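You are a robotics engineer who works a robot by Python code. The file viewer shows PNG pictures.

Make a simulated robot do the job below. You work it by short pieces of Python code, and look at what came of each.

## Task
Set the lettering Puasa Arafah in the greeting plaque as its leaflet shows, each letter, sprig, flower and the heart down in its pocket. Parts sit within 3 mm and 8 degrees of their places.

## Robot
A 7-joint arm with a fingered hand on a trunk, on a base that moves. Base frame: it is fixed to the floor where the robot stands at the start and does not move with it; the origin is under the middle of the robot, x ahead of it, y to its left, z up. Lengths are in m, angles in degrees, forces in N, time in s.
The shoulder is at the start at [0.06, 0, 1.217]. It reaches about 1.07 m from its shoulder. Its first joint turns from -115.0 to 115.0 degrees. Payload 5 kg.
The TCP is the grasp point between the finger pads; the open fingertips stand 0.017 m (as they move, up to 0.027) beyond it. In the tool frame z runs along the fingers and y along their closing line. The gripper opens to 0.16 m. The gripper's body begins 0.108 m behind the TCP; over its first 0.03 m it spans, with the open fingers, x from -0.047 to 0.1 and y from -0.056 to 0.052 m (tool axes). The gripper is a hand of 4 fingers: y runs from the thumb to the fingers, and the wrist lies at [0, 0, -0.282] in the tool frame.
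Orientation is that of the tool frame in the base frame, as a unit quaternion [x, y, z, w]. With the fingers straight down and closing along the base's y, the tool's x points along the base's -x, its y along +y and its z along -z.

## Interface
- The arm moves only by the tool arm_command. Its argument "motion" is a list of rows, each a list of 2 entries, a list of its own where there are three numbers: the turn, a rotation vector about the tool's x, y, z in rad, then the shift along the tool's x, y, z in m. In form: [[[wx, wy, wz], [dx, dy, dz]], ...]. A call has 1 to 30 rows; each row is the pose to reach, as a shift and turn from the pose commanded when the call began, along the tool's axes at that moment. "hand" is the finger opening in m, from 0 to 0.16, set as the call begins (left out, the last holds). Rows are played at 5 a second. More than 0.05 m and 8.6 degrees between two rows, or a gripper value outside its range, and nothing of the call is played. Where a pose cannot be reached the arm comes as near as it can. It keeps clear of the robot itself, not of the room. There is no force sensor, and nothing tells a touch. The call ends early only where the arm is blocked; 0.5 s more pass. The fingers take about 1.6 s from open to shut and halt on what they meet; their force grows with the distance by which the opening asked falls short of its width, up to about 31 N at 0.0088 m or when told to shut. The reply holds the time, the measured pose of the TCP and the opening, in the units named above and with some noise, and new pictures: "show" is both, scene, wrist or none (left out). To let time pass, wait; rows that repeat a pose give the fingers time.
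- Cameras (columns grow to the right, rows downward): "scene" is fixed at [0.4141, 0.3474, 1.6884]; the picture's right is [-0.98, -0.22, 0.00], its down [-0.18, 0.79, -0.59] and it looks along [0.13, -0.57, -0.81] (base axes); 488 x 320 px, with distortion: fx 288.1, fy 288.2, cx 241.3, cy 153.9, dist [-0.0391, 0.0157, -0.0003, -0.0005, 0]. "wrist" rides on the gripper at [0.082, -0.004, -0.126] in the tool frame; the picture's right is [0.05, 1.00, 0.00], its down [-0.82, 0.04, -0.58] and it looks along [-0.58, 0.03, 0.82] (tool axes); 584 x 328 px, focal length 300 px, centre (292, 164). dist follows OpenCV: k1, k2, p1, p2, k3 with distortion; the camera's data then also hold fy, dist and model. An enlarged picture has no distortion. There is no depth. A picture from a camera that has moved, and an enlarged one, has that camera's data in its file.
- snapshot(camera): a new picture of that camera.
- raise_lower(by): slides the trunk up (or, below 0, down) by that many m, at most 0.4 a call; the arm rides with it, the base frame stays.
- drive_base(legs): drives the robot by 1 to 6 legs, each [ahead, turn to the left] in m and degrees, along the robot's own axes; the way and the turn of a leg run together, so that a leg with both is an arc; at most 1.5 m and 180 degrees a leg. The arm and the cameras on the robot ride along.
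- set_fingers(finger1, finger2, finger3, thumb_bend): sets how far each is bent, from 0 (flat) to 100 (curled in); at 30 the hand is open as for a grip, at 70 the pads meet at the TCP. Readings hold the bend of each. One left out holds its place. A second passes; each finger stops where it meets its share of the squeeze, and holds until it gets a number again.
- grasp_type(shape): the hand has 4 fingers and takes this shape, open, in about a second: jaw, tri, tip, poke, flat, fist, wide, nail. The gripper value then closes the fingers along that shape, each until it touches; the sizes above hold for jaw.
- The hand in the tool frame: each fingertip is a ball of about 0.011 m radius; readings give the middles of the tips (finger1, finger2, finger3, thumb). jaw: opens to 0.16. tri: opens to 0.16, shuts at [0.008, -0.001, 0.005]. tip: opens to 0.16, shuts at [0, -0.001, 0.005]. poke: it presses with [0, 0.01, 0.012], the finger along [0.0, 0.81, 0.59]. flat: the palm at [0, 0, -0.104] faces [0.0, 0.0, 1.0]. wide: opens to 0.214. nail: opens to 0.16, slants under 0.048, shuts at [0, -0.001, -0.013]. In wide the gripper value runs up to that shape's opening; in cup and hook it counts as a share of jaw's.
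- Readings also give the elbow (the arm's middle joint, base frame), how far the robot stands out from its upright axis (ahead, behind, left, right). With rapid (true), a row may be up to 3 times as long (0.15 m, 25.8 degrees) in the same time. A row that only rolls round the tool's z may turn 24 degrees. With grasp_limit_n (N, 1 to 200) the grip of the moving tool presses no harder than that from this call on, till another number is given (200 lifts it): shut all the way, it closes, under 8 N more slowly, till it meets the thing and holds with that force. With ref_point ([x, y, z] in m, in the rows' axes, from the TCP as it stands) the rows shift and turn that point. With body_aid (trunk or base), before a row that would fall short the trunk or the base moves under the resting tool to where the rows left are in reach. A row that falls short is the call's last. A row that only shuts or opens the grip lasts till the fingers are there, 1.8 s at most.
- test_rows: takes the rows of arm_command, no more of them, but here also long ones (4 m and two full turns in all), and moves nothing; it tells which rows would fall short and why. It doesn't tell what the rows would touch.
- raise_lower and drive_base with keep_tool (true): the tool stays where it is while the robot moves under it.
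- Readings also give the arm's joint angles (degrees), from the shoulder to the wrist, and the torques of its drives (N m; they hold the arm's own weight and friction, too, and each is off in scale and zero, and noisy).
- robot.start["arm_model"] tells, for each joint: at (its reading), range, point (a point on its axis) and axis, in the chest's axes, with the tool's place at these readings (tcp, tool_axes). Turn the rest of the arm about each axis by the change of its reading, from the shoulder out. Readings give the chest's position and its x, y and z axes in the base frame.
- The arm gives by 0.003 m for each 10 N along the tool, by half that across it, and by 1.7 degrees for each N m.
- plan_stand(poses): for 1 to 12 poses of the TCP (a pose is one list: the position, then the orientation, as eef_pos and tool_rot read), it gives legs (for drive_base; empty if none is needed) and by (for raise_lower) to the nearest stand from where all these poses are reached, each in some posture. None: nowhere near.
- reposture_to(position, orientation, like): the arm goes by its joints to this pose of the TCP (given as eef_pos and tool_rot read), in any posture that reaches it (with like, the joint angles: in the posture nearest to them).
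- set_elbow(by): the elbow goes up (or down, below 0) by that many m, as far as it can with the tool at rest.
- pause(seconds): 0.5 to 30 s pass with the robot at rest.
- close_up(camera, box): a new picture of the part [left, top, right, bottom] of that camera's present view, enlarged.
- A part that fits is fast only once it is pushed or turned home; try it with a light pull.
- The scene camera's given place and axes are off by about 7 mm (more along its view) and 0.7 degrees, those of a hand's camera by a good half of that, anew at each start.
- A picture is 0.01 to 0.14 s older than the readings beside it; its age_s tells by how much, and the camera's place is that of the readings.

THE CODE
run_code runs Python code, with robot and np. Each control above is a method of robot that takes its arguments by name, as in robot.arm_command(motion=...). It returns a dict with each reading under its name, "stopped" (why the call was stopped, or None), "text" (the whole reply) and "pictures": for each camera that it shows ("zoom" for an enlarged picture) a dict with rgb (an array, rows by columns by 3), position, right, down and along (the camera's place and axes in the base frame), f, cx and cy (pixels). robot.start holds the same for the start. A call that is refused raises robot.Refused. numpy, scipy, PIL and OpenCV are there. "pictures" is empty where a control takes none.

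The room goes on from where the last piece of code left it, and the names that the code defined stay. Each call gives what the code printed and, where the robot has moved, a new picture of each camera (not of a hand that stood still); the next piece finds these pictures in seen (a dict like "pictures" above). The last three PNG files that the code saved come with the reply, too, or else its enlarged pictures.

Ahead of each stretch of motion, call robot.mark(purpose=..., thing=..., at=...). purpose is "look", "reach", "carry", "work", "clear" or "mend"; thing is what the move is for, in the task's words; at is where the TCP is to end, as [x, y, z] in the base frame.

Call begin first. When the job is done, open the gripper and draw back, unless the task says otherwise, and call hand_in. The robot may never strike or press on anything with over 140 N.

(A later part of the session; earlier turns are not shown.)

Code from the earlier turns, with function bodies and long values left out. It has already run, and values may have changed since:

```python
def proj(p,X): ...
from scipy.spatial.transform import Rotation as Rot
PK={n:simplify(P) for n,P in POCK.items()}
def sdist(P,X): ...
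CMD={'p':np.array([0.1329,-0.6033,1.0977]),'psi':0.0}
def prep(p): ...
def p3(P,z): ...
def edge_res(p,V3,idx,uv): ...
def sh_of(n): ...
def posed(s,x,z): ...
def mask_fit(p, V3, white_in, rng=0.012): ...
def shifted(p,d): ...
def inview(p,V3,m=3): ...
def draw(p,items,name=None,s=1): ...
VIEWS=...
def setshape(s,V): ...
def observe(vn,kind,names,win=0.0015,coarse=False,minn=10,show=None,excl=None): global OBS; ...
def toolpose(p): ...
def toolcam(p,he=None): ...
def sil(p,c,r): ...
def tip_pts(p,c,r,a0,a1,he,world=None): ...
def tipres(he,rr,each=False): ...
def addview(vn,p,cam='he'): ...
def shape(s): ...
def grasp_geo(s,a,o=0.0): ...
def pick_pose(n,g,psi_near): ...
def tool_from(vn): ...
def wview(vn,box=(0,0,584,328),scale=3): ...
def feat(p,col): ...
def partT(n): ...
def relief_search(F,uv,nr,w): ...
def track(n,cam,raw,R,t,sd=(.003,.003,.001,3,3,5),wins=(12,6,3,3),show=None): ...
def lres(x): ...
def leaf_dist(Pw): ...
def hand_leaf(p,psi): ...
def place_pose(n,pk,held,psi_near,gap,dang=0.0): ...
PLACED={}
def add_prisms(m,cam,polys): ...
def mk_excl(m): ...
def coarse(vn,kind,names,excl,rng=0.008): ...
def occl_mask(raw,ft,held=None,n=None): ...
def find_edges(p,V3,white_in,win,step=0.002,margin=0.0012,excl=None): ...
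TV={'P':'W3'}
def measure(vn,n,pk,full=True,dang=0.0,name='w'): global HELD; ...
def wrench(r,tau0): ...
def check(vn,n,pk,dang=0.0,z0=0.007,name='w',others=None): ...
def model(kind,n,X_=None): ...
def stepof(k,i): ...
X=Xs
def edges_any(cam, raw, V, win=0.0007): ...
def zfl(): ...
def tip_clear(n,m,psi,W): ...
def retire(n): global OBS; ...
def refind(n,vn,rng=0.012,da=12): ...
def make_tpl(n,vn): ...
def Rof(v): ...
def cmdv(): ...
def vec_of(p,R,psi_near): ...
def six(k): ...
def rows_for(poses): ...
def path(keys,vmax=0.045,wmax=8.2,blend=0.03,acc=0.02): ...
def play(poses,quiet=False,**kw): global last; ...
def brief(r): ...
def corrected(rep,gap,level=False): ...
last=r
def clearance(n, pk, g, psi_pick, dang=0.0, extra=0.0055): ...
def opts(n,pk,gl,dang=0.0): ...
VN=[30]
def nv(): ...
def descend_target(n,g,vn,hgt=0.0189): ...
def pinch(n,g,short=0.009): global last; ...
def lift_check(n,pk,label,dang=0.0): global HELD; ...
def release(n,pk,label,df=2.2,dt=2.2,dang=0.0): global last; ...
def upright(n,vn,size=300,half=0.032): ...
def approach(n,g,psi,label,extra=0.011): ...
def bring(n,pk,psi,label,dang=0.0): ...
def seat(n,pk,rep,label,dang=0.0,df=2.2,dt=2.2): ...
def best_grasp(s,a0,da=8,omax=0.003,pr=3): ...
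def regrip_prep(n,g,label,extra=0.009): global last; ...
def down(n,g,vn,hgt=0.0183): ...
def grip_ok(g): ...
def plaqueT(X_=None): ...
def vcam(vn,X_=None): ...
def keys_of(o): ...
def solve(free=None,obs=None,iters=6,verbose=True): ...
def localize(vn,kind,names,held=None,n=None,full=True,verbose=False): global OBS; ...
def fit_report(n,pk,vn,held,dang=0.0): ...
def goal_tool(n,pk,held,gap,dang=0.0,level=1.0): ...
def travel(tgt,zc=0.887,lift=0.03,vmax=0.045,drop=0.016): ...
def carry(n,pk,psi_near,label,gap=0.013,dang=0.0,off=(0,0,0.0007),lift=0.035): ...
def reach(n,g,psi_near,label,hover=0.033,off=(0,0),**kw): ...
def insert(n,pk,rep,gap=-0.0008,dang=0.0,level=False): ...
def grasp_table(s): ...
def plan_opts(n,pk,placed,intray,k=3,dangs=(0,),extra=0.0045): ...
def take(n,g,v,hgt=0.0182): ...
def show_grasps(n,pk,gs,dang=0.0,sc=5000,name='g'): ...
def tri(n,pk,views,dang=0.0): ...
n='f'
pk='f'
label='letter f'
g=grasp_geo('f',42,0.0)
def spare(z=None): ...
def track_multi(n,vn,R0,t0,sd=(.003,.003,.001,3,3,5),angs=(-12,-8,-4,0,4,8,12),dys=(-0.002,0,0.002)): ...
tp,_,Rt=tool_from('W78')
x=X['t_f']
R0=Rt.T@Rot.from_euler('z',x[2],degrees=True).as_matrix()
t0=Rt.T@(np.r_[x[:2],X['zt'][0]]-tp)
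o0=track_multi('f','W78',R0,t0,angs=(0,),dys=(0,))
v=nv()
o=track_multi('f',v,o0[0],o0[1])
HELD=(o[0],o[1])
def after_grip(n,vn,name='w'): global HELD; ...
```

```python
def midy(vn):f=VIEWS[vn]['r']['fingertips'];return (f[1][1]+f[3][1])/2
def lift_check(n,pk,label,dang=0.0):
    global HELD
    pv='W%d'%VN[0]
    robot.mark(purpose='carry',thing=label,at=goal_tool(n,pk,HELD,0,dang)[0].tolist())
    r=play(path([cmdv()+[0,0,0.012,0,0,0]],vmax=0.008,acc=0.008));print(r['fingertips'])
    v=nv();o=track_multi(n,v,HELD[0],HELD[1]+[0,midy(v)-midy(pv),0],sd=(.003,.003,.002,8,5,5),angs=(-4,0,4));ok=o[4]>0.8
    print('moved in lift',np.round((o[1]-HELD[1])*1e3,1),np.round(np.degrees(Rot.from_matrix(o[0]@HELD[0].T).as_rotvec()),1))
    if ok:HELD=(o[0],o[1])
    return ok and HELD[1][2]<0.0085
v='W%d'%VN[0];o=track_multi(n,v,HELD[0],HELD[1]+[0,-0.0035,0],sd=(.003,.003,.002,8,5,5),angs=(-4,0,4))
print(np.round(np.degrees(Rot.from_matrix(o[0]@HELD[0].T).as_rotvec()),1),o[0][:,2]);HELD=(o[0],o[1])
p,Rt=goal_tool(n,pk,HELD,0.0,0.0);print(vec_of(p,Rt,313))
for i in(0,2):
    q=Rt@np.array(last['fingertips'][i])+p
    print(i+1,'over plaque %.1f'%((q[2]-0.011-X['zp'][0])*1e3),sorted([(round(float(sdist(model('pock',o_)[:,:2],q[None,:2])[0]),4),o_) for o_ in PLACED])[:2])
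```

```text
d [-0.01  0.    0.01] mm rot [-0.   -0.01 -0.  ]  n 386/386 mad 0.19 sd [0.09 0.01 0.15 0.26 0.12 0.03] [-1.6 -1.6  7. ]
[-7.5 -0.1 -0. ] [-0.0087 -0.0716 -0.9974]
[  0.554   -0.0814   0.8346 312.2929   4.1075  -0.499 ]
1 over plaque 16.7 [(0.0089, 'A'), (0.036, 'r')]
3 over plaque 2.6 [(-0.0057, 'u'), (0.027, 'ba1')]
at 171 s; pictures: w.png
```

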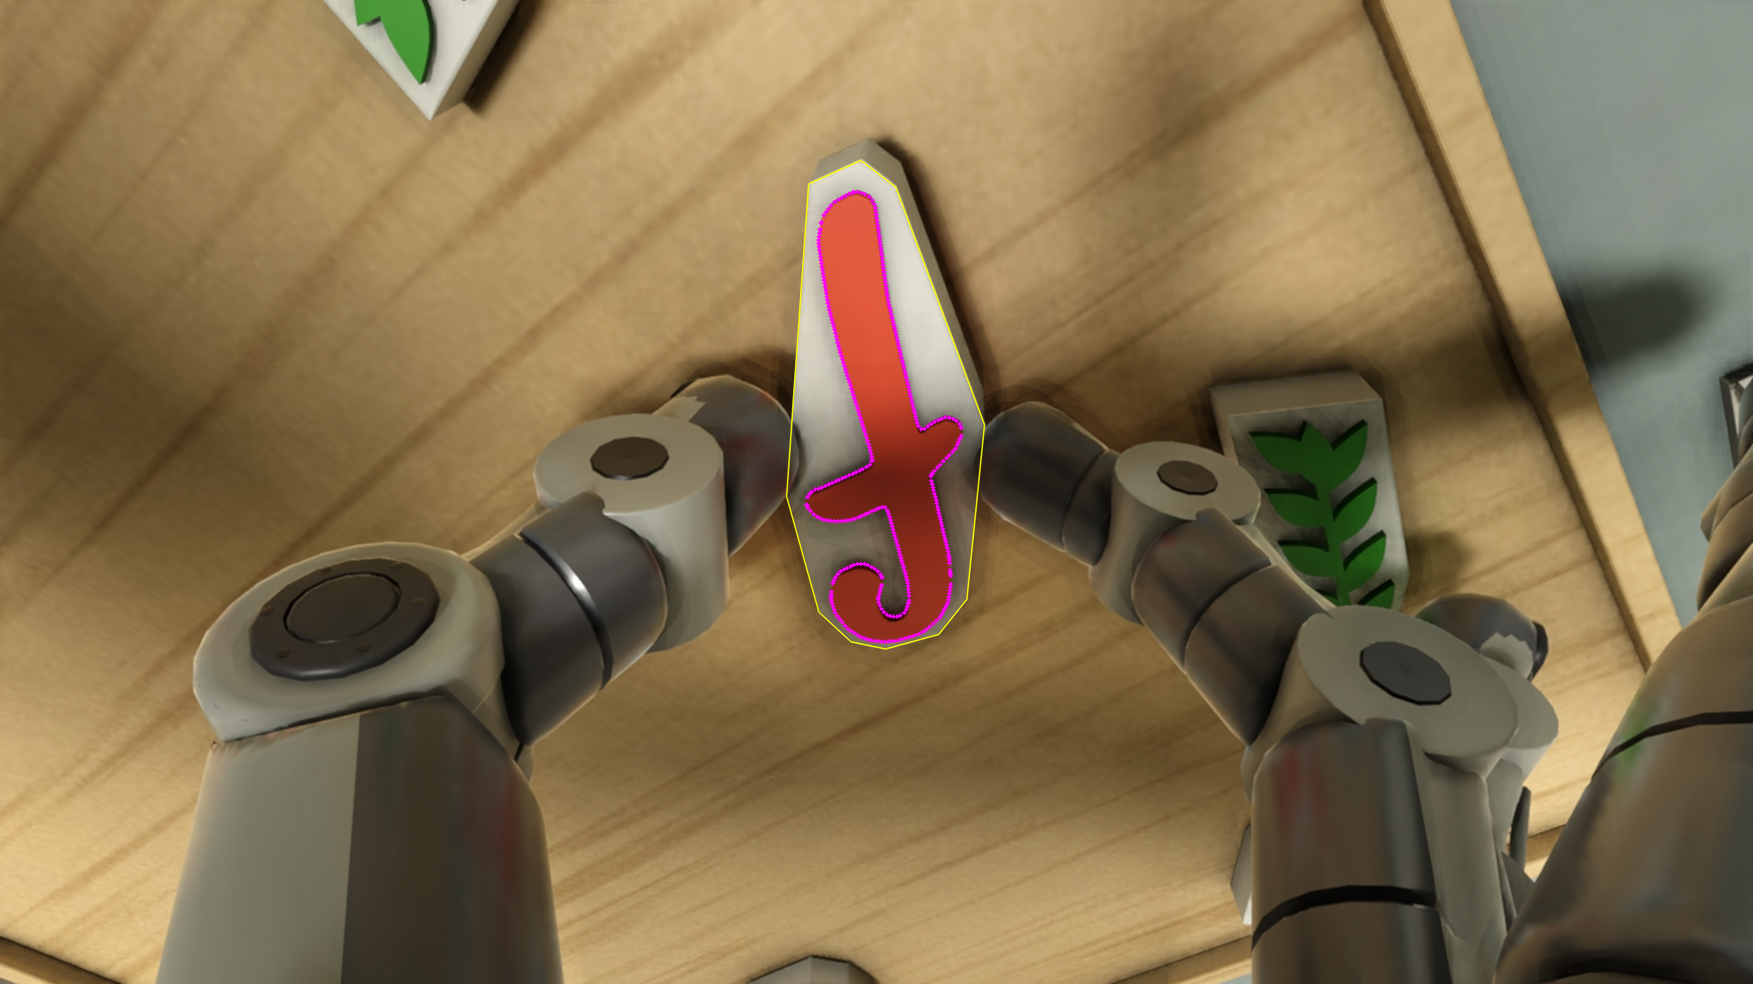

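```python
robot.mark(purpose='mend',thing=label,at=CMD['p'].tolist())
r=robot.set_fingers(finger3=0);last=r;brief(r);print(r['fingertips'])
pv='W%d'%VN[0];v=nv();o=track_multi(n,v,HELD[0],HELD[1]+[0,midy(v)-midy(pv),0],sd=(.003,.003,.002,8,5,5),angs=(-4,0,4));print(o[0][:,2],o[4])
```

```text
t 171.8 stop None err [ 0.9 -0.7 -0.6] psi 309.7 bend [0.0, 61.0, 13.0, 64.0] q [ 25  54  32 101 -56  44 -29] tau2 -21.47
[[0.0299, 0.126, -0.0174], [0.0003, 0.0273, 0.0077], [-0.0299, 0.1102, -0.0035], [-0.0002, -0.0239, 0.0042]]
d [ 0.01 -0.   -0.01] mm rot [0.01 0.01 0.  ]  n 386/386 mad 0.19 sd [0.09 0.02 0.15 0.24 0.12 0.02] [-1.3  2.9  5.8]
[-0.0178  0.0611 -0.998 ] 1.0
at 172 s; pictures: scene, wrist, w.png
```

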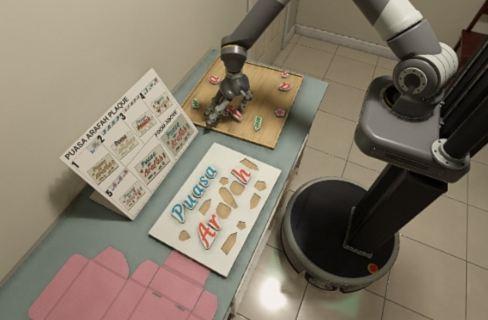

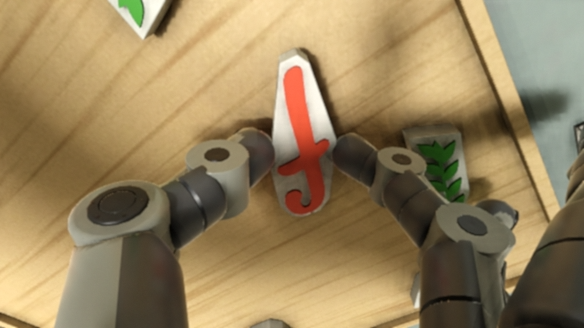

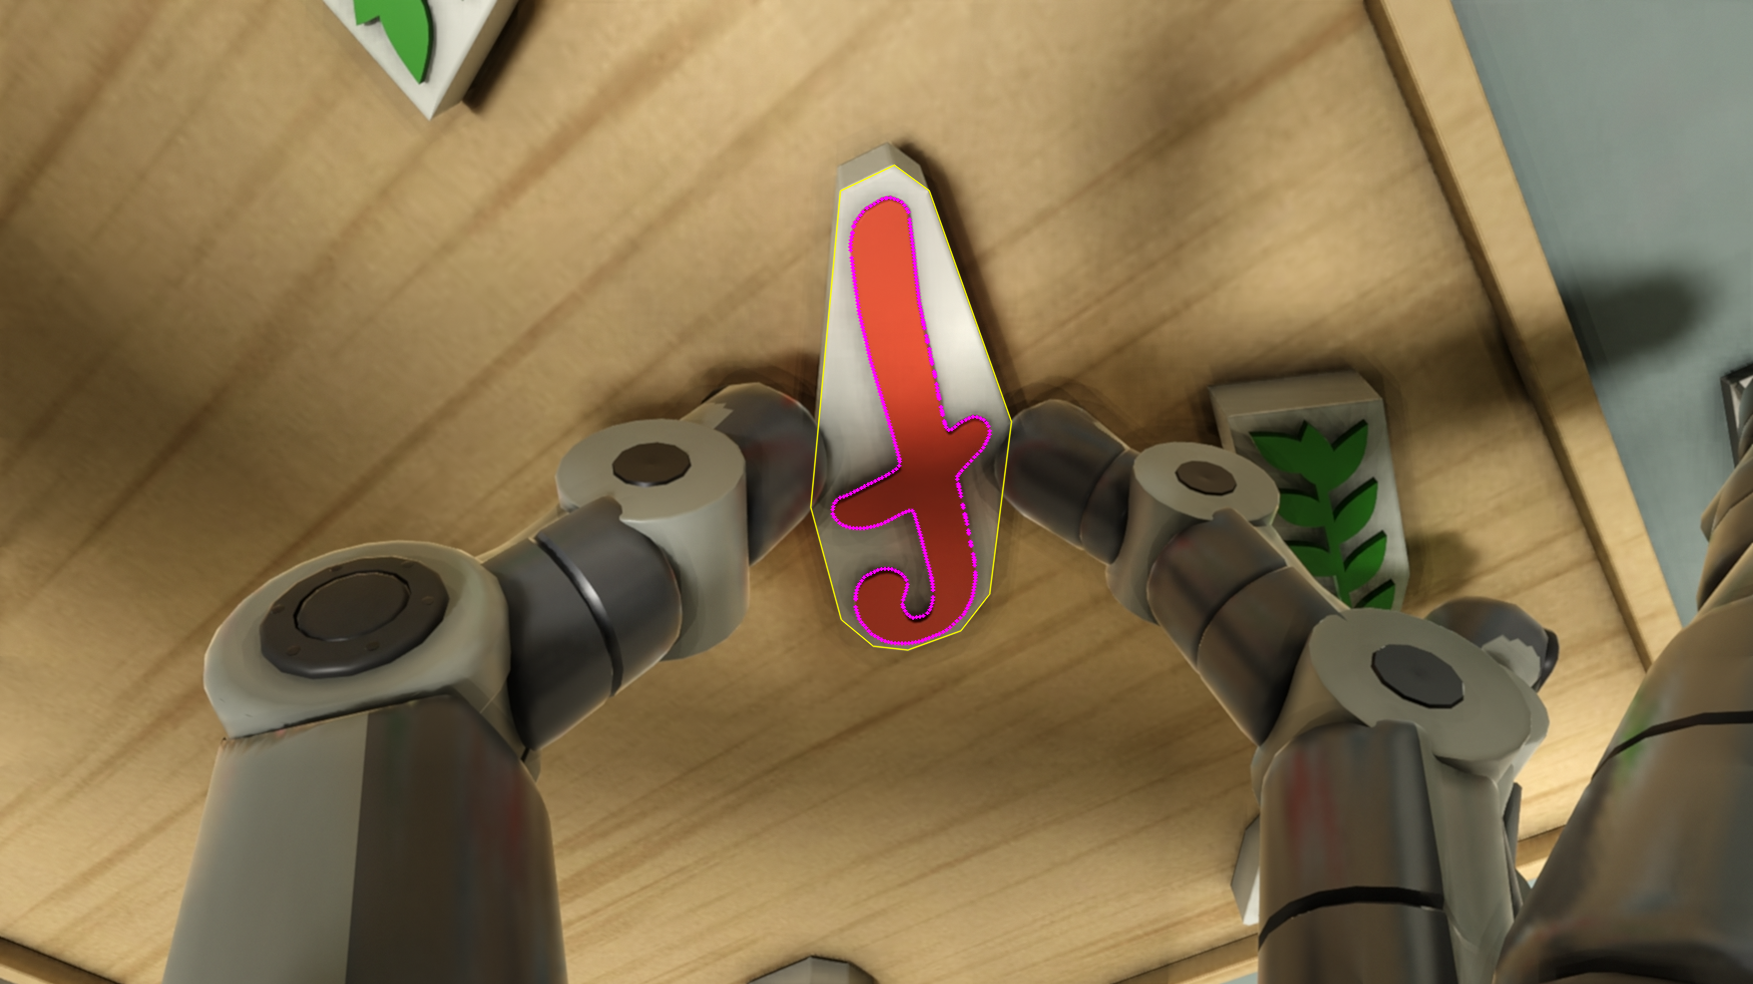

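```python
HV=[v];HELD=(o[0],o[1])
def measure(vn,n,pk,full=True,dang=0.0,name='w'):
    global HELD
    raw=VIEWS[vn]['p'];pv='W%d'%(int(vn[1:])-1);HELD=(HELD[0],HELD[1]+[0,midy(vn)-midy(pv),0])
    o=track_multi(n,vn,*HELD,sd=(.003,.003,.001,6,3,5),angs=(-3,0,3));HELD=(o[0],o[1])
    it=localize(vn,'pock',[k for k in PK if k not in PLACED],HELD,n,full=full)
    make_tpl(n,TV[n]);R_,t_,info,mm,_=track(n,toolcam(raw),raw,*HELD,sd=(.003,.003,.001,5,3,5));HELD=(R_,t_);print('held',info,np.round(t_*1000,1))
    rep=fit_report(n,pk,vn,HELD,dang);tc=toolcam(raw);S=shape(sh_of(n))
    it+=[('pts',mm,(255,0,255)),('poly',proj(tc,p3(S,0)@R_.T+t_),(255,255,0)),('poly',proj(tc,p3(S,-0.012)@R_.T+t_),(255,120,0)),('poly',proj(vcam(vn),model('pock',pk)),(0,255,0))]
    draw(raw,it,name);return rep
def spare_pl(rep):
    for i in(0,2):
        q=rep['Rt']@np.array(last['fingertips'][i])+rep['tp']
        print('finger',i+1,'bend',last['bend'][i],'over plaque at seat %.1f'%((q[2]-0.011-X['zp'][0]-rep['gap'])*1e3),sorted([(round(float(sdist(model('pock',o_)[:,:2],q[None,:2])[0]),4),o_) for o_ in PLACED])[:2])
H0=HELD;yaw=np.arctan2(H0[0][1,0],H0[0][0,0])
HELD=(Rot.from_euler('z',yaw).as_matrix()@np.diag([1,-1,-1.]),H0[1]+[0,-0.002,0.0005]);print(np.round(HELD[0],3),np.round(H0[0],3))
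carry(n,pk,313,label,gap=0.015);HELD=H0;v=nv();rep=measure(v,n,pk);spare_pl(rep);print(last['fingertips'])
```

```text
[[-0.671  0.741  0.   ]
 [ 0.741  0.671  0.   ]
 [ 0.     0.    -1.   ]] [[-0.67   0.742 -0.018]
 [ 0.74   0.67   0.061]
 [ 0.057  0.028 -0.998]]
to [  0.5519  -0.0838   0.8497 312.4179   0.       0.    ] 12 rows, bow 0.00, leaflet 43.6 mm, every row is in reach
t 174.6 stop None err [0.5 0.2 0.5] psi 312.4 bend [0.0, 61.0, 14.0, 64.0] q [-14  53  34 103 -56  45   9] tau2 -21.04
d [ 0.   -0.   -0.01] mm rot [0. 0. 0.]  n 386/386 mad 0.23 sd [0.1  0.02 0.16 0.25 0.12 0.03] [-1.3  2.9  5.7]
W83 coarse [0.4 1. ] 0.4 n 312 mad 0.14 v [-1.2  0.5 -0.3] [-0.04  0.04  0.01]
held d [-0.   -0.    0.01] mm rot [ 0. -0. -0.]  n 386/386 mad 0.23 sd [0.1  0.02 0.16 0.24 0.12 0.03] [-1.3  2.9  5.7]
f: off [ 1.94 -0.04] mm, turn -0.11, gap 15.51..19.06, margin -1.19, tilt [3.4 1.4] | tips above [15.8 17.4] | tool-cmd [ 1.3  -1.    0.84] -0.15
finger 1 bend 0.0 over plaque at seat 24.4 [(0.0083, 'A'), (0.0341, 'r')]
finger 3 bend 14.0 over plaque at seat 9.2 [(-0.0054, 'u'), (0.0232, 'ba1')]
[[0.0299, 0.126, -0.0174], [0.0003, 0.0273, 0.0077], [-0.0298, 0.108, -0.0021], [-0.0002, -0.0239, 0.0042]]
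at 175 s; pictures: scene, wrist, w.png
```

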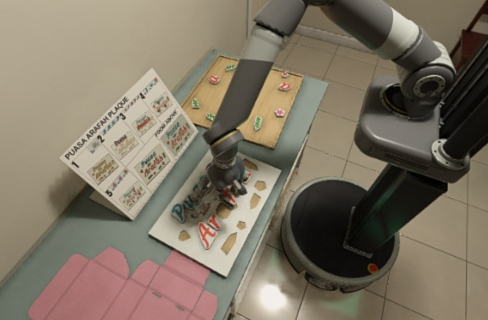

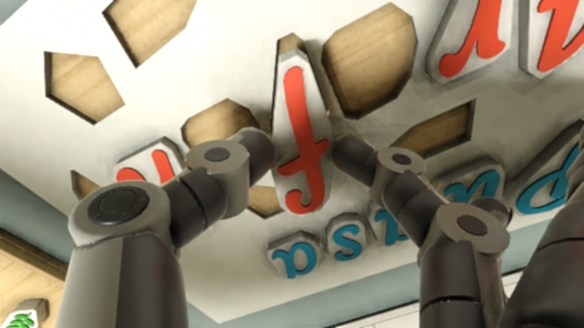

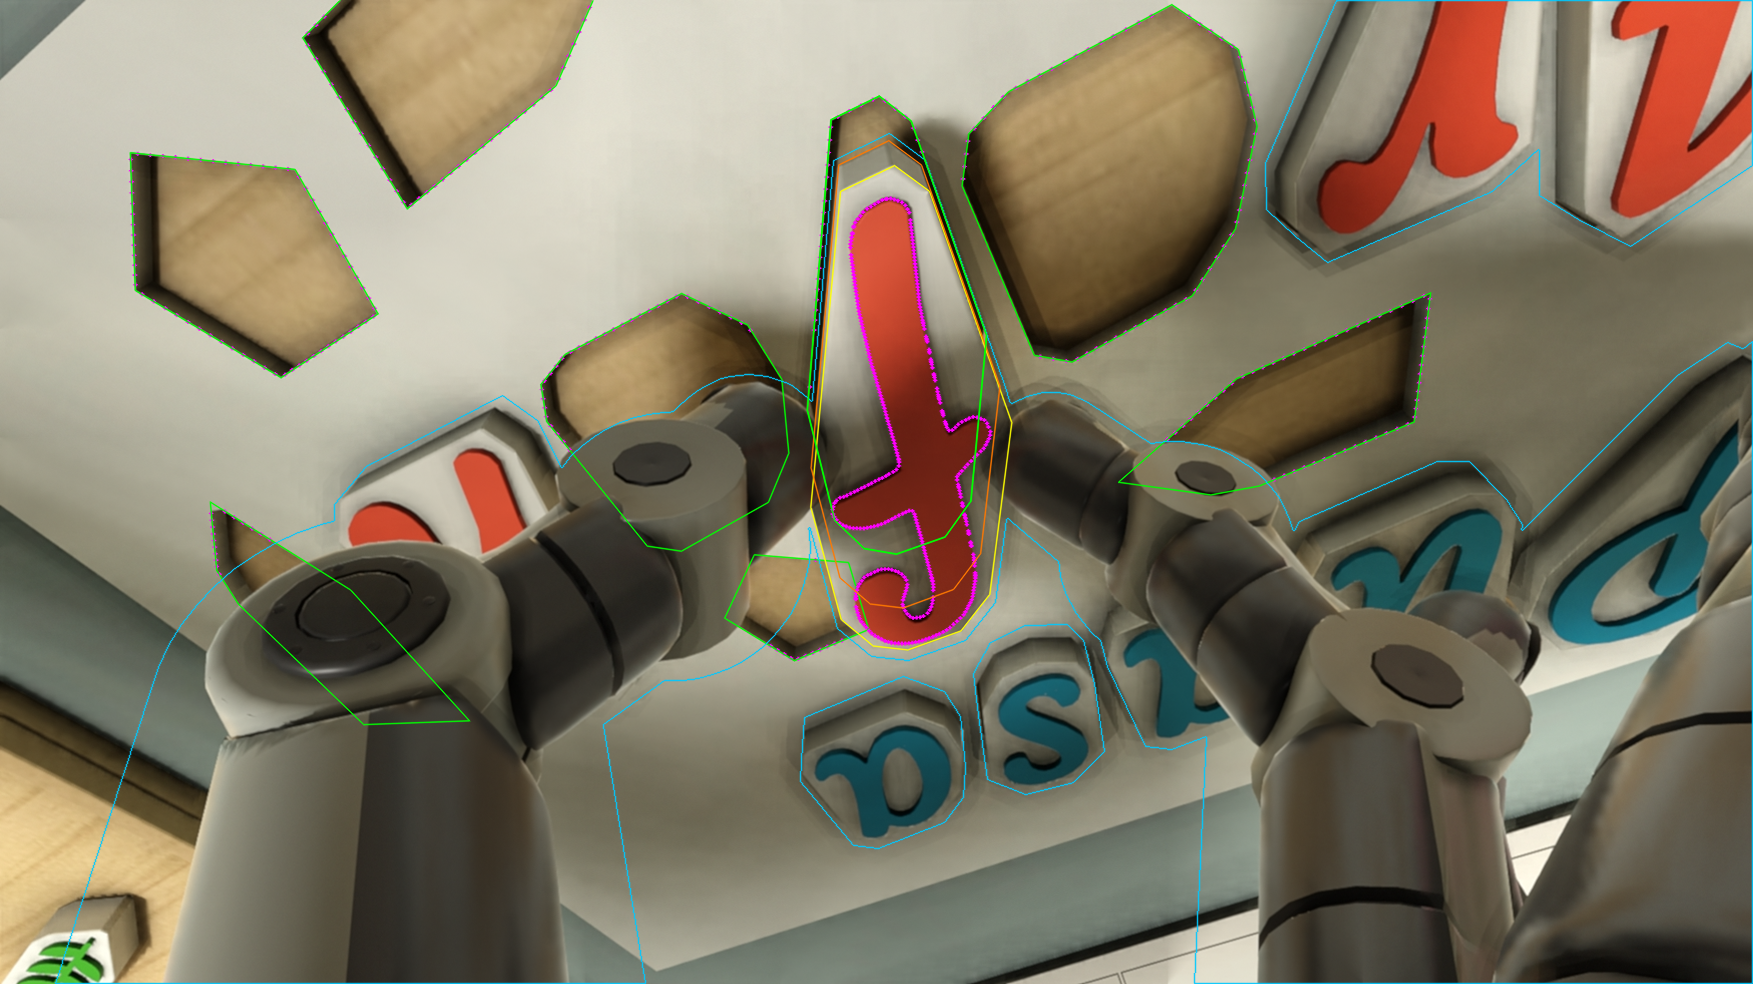

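```python
ok,rep=seat(n,pk,rep,label);print(last['fingertips'])
```

```text
t 175.7 stop None err [1.2 2.1 0.9] psi 312.7 bend [0.0, 61.0, 14.0, 64.0] q [-17  52  30 106 -60  36  18] tau2 -20.66
d [-0.    0.    0.01] mm rot [-0. -0.  0.]  n 385/386 mad 0.22 sd [0.09 0.02 0.16 0.25 0.13 0.03] [-1.4  2.8  5.8]
W84 coarse [-0.2  1. ] 0.4 n 316 mad 0.14 v [-0.6  0.7  1. ] [-0.02 -0.09 -0.02]
held d [-0.  0.  0.] mm rot [-0. -0. -0.]  n 385/386 mad 0.22 sd [0.09 0.02 0.15 0.25 0.12 0.03] [-1.4  2.8  5.8]
f: off [0.82 0.08] mm, turn 0.38, gap -0.85..0.01, margin -0.43, tilt [-0.8 -0.4] | tips above [-0.2 -1.8] | tool-cmd [ 1.97 -0.7  -0.12] 0.13
t 176.6 stop None err [0.9 2.  0.8] psi 312.6 bend [0.0, 59.0, 12.0, 61.0] q [-17  52  30 106 -60  36  18] tau2 -20.28
[0.0003, 0.0273, 0.0077] [-0.0002, -0.0239, 0.0042] -> [0.0002, 0.0315, 0.0065] [-0.0003, -0.0289, 0.0037]
W85 coarse [-0.2  1. ] 0.4 n 298 mad 0.14 v [-0.8  0.6  0.9] [-0.07 -0.02  0.04]
check f top above plaque 8.0..8.6 mm off [-0.45 -0.24] d [-0.45 -0.24  1.29] mm rot [0.38 0.12 0.1 ]  n 385/386 mad 0.19 sd [0.08 0.06 0.16 0.19 0.2  0.02]
DOWN
[[0.0299, 0.126, -0.0174], [0.0002, 0.0315, 0.0065], [-0.0307, 0.1111, -0.0032], [-0.0003, -0.0289, 0.0037]]
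at 177 s; pictures: scene, wrist, w.png
```

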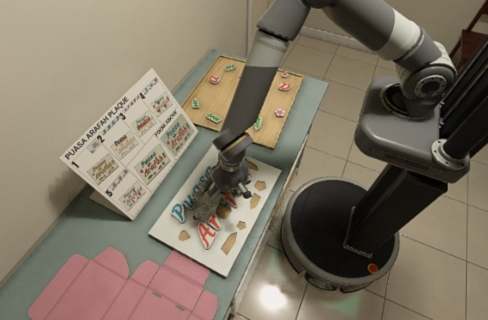

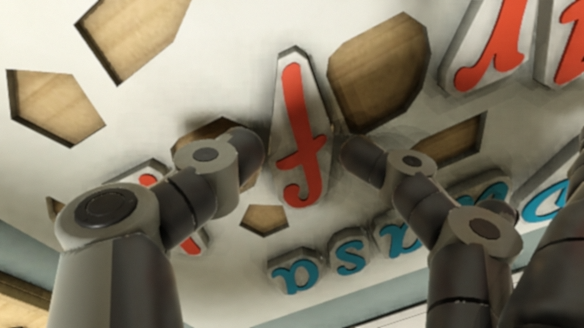

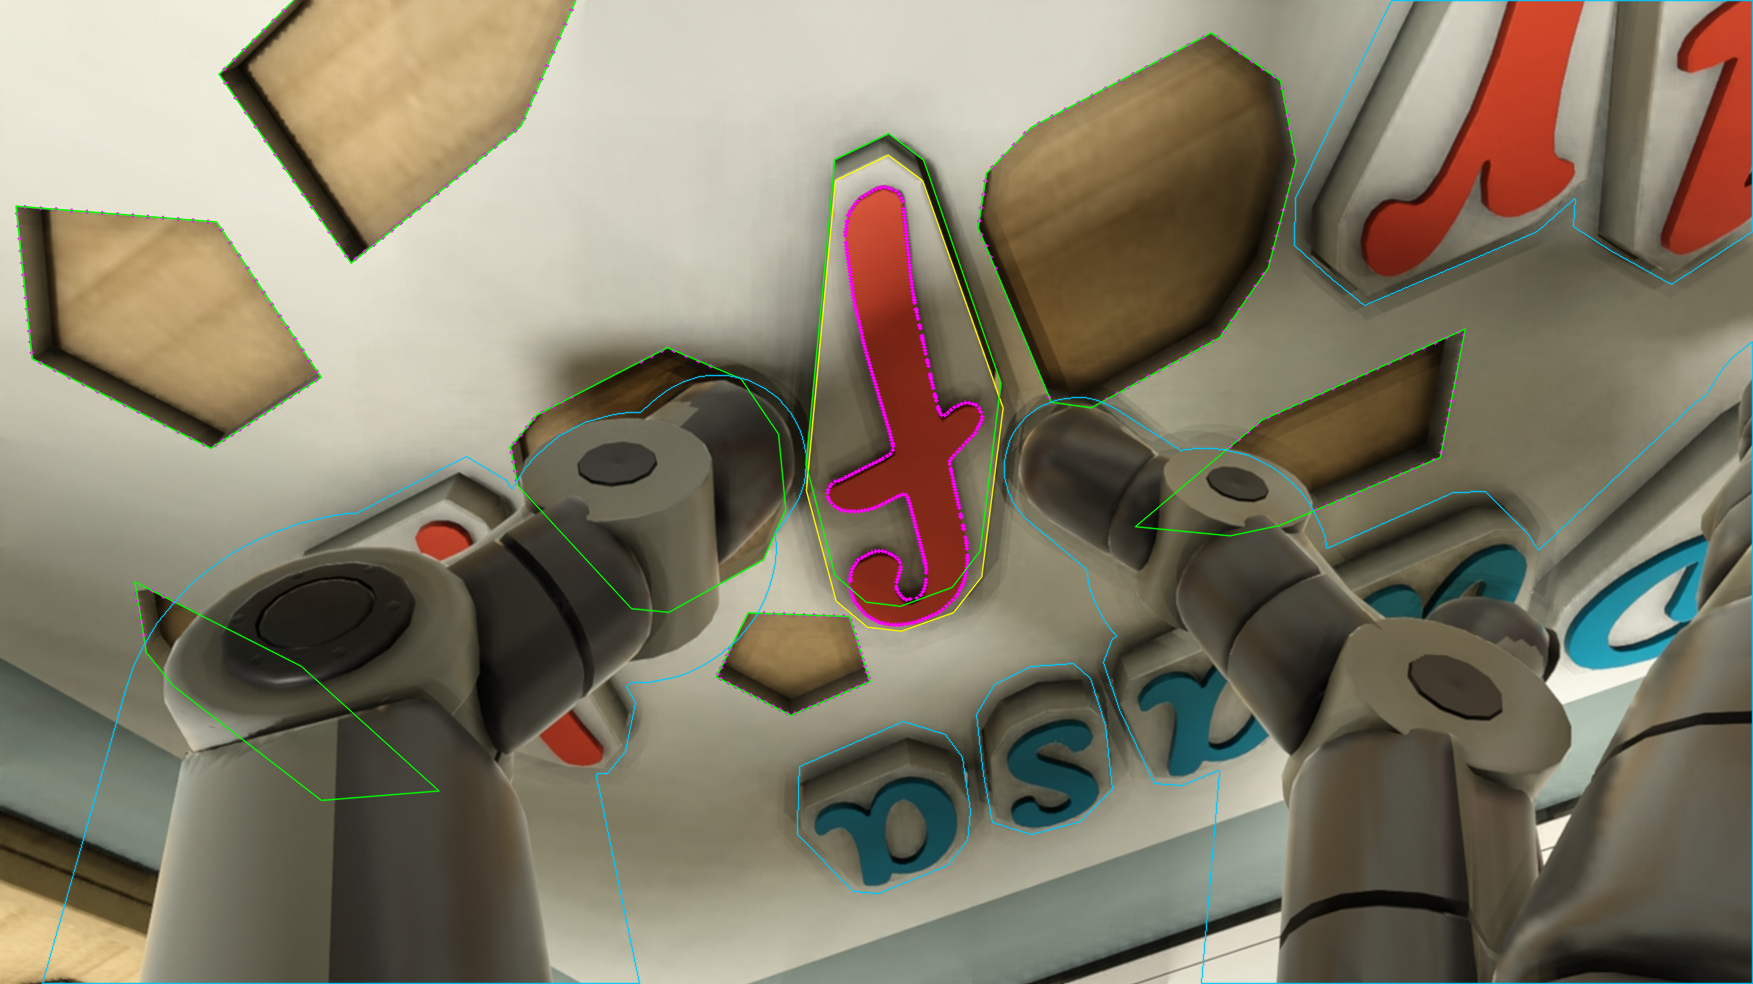

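```python
n='raB';pk='ra2';label='letter a of Arafah';g=grasp_geo('ra1',166,0.0);clearance(n,pk,g,346)
v=approach(n,g,346,label,extra=0.011);spare(zfl()+0.018)
```

```text
raB->ra2 a=166 w=48.1 n=(-2, 4) psi 346 -> 255 | tray f,t [94.3 15.7] rim [46.9 37.4] | plaque f,t [ 7.1 19.2] | leaflet 309 121
to [  0.4415  -0.676    0.8618 346.0898   0.       0.    ] 17 rows, bow 0.00, leaflet 142.5 mm, every row is in reach
t 180.6 stop None err [ 1.2  0.9 -1.3] psi 346.3 bend [2.0, 55.0, 1.0, 56.0] q [ 62  49  37 114 -62  41 -88] tau2 -19.11
W86 coarse [-1.4 -0.8] 0.36 n 165 mad 0.38 v [ 0.8  0.7 -0.3] [-0.02  0.04  0.05]
tpl 343
[0.0006, 0.0403, 0.0056] [0.0005, -0.0423, 0.0042] [('raB', 74)]
finger 1 [0.0298, 0.1238, -0.0146] bottom z 0.8322 over floor 22.5 nearest (0.017210968927548708, 'fb') rim -34.2
finger 3 [-0.0295, 0.1252, -0.0149] bottom z 0.8325 over floor 22.8 nearest (0.06135648067572092, 'fb') rim -93.4
at 181 s; pictures: scene, wrist, hov.png
```

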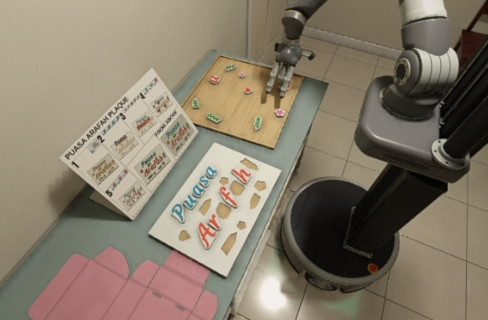

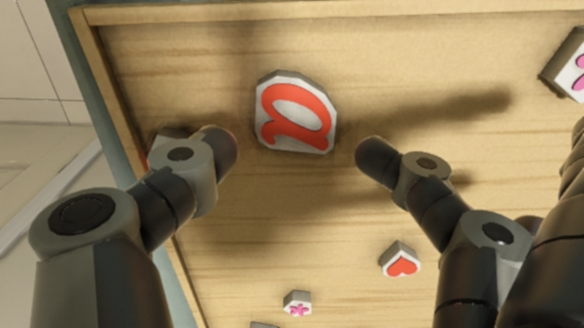

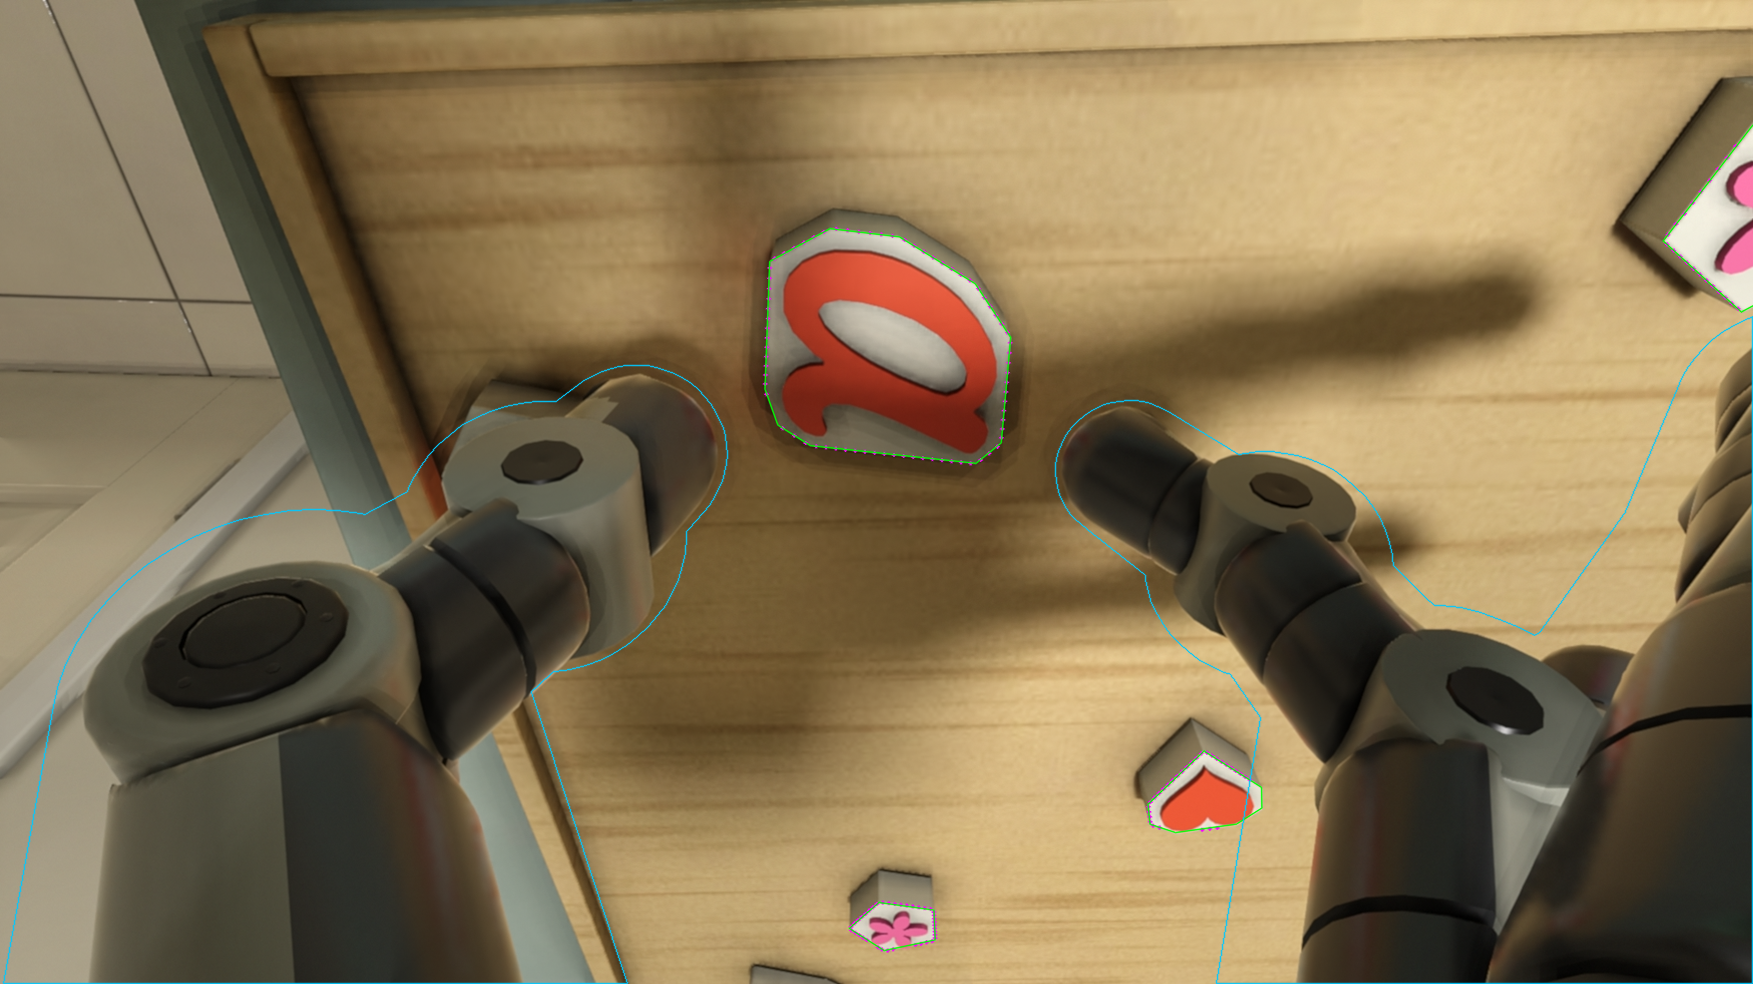

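```python
if take(n,g,v):
    print(lift_check(n,pk,label),HELD[1])
```

```text
shift [ -2.4   0.3 -32.6] -0.23 nearest fr 15.8 mm, rim 36.4 mm
t 182.1 stop None err [ 1.3 -0.1 -2.1] psi 345.9 bend [2.0, 55.0, 1.0, 56.0] q [ 59  52  33 113 -64  37 -84] tau2 -19.45
W87 coarse [-1.4 -2.6] 0.38 n 88 mad 0.61 v [2.2 0.7 1. ] [0.01 0.13 0.01]
tool-floor 18.3 aim in tool [-0.7 -0.1] tips [0.0006, 0.0403, 0.0056] [0.0005, -0.0423, 0.0042]
t 183.3 stop None err [-0.  -1.3 -1.5] psi 345.9 bend [0.0, 58.0, 0.0, 60.0] q [ 59  52  33 113 -64  37 -84] tau2 -18.58
N 60.5 [0.0005, 0.0341, 0.0069] [0.0002, -0.0329, 0.0039] centres-w 18.9
d [ 0.  0. -0.] mm rot [0.   0.01 0.  ]  n 335/343 mad 0.17 sd [0.09 0.02 0.14 0.15 0.18 0.11] [-0.5  1.2  6.1]
moved in pinch [0.2 1.6 0.1] [ 1.1 -0.   0.1] seen 0.98
t 184.4 stop None err [ 0.1  1.  -0.7] psi 345.9 bend [0.0, 58.0, 0.0, 60.0] q [ 60  50  34 114 -63  38 -85] tau2 -19.85
[[0.0302, 0.1261, -0.0171], [0.0005, 0.0341, 0.0069], [-0.0302, 0.126, -0.0156], [0.0, -0.0314, 0.0044]]
d [ 0.  0. -0.] mm rot [-0.  0.  0.]  n 332/343 mad 0.18 sd [0.09 0.02 0.14 0.15 0.17 0.1 ] [-0.5  1.7  6.2]
moved in lift [-0.   0.5  0.1] [0.9 0.1 0. ]
True [-0.0005  0.0017  0.0062]
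at 184 s; pictures: scene, wrist, w.png
```

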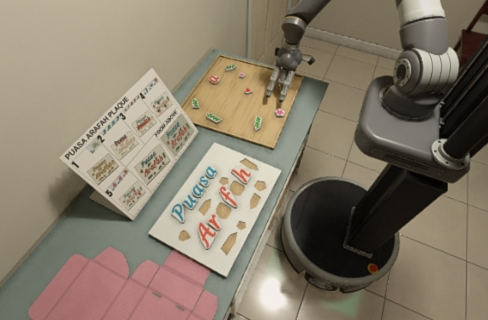

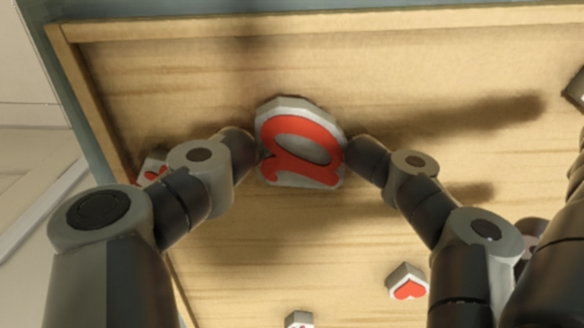

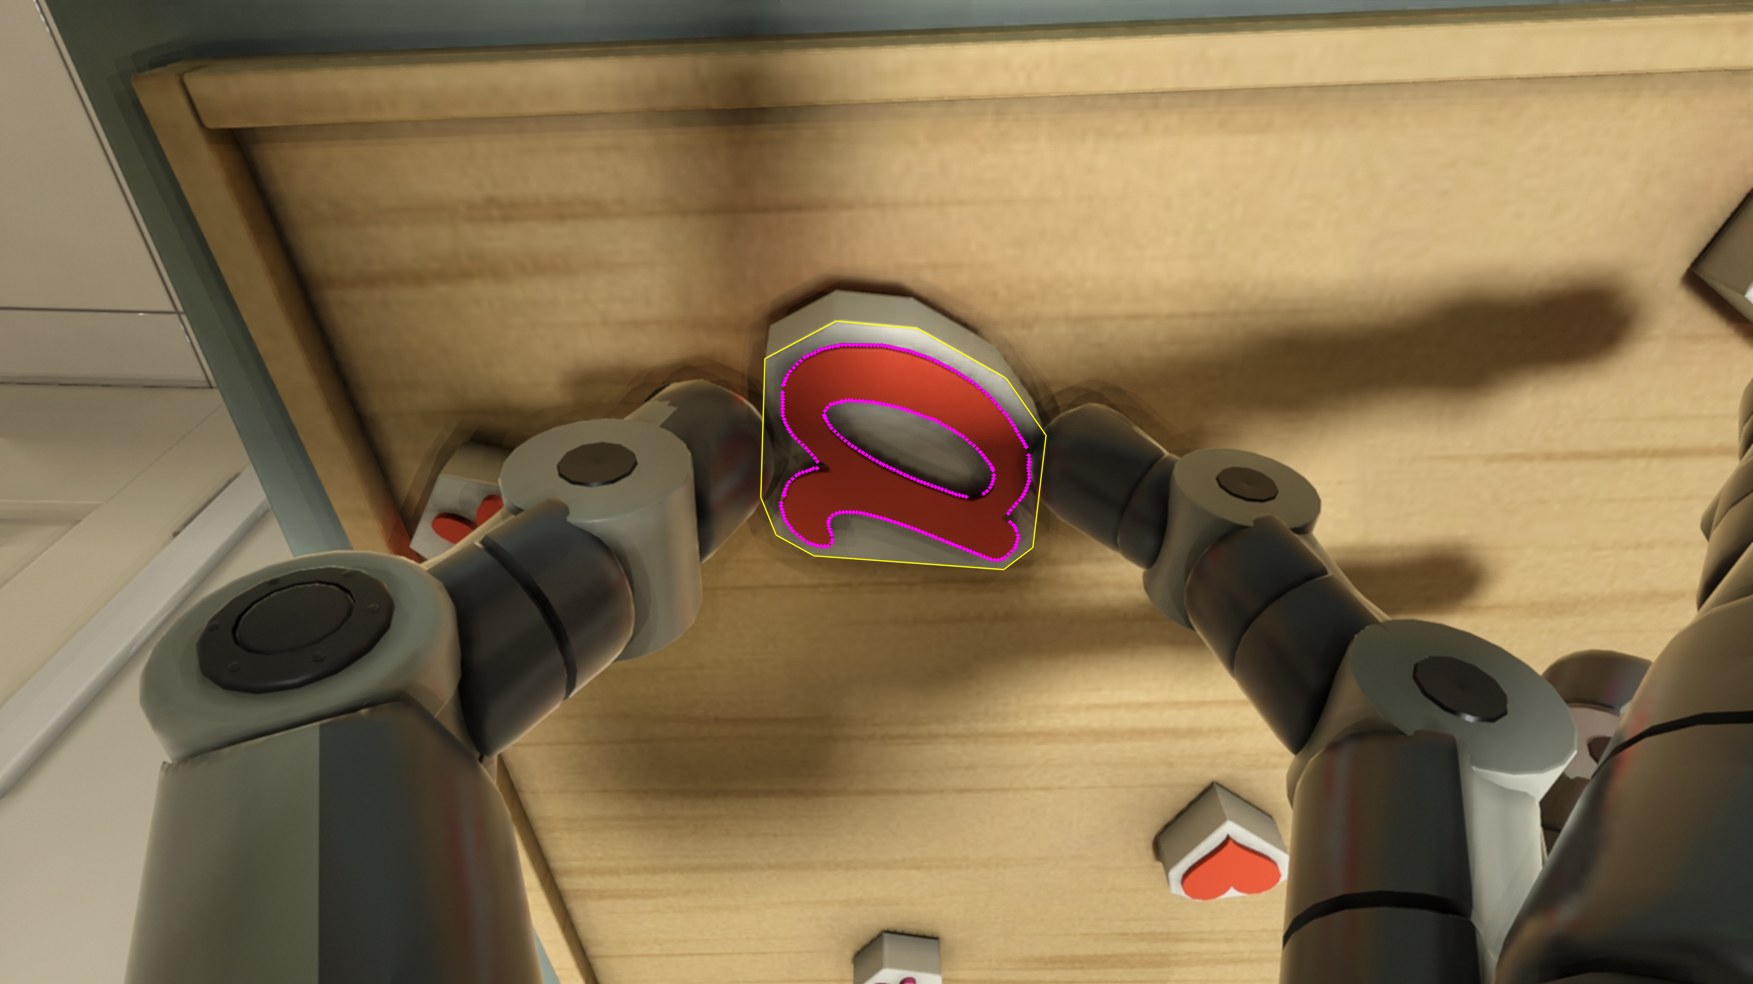

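```python
rep=bring(n,pk,255,label);spare_pl(rep)
vv='W%d'%VN[0]
for a_,b_ in(('h','h'),('f','f')):check(vv,a_,b_,name='chk',others=[])
```

```text
to [  0.5292  -0.124    0.8471 255.3312  -2.1732  -0.2958] 16 rows, bow 0.00, leaflet 129.3 mm, every row is in reach
t 187.9 stop None err [ 0.5 -0.7 -0.3] psi 255.2 bend [0.0, 58.0, 0.0, 60.0] q [-23  46  19 112 -43  31  64] tau2 -20.84
d [-0.  0.  0.] mm rot [ 0. -0.  0.]  n 339/343 mad 0.29 sd [0.09 0.02 0.14 0.16 0.19 0.11] [-0.7  1.9  6.4]
W90 coarse [-1.4  0.4] 0.4 n 186 mad 0.11 v [ 1.  -0.   0.7] [0.02 0.   0.07]
held d [-0.  0.  0.] mm rot [-0.  0. -0.]  n 339/343 mad 0.29 sd [0.09 0.02 0.14 0.16 0.19 0.11] [-0.7  1.9  6.4]
raB: off [ 1.61 -0.96] mm, turn -0.01, gap 12.71..13.01, margin -1.20, tilt [0.2 0.3] | tips above [14.3 12. ] | tool-cmd [ 1.51 -0.52 -0.65] -0.07
finger 1 bend 0.0 over plaque at seat 30.1 [(-0.0072, 's'), (0.0215, 'ba1')]
finger 3 bend 0.0 over plaque at seat 29.2 [(-0.0035, 'ba2'), (0.0415, 's')]
check h top above plaque 7.3..7.6 mm off [-0.44 -0.5 ] d [-0.44 -0.5   0.47] mm rot [-0.17  0.27 -0.62]  n 386/428 mad 0.21 sd [0.05 0.18 0.19 0.19 0.15 0.16]
check f top above plaque 8.3..8.6 mm off [-0.58 -0.18] d [-0.58 -0.18  1.46] mm rot [0.06 0.19 0.11]  n 386/386 mad 0.41 sd [0.02 0.04 0.14 0.37 0.32 0.04]
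at 188 s; pictures: scene, wrist, w.png, chk.png
```

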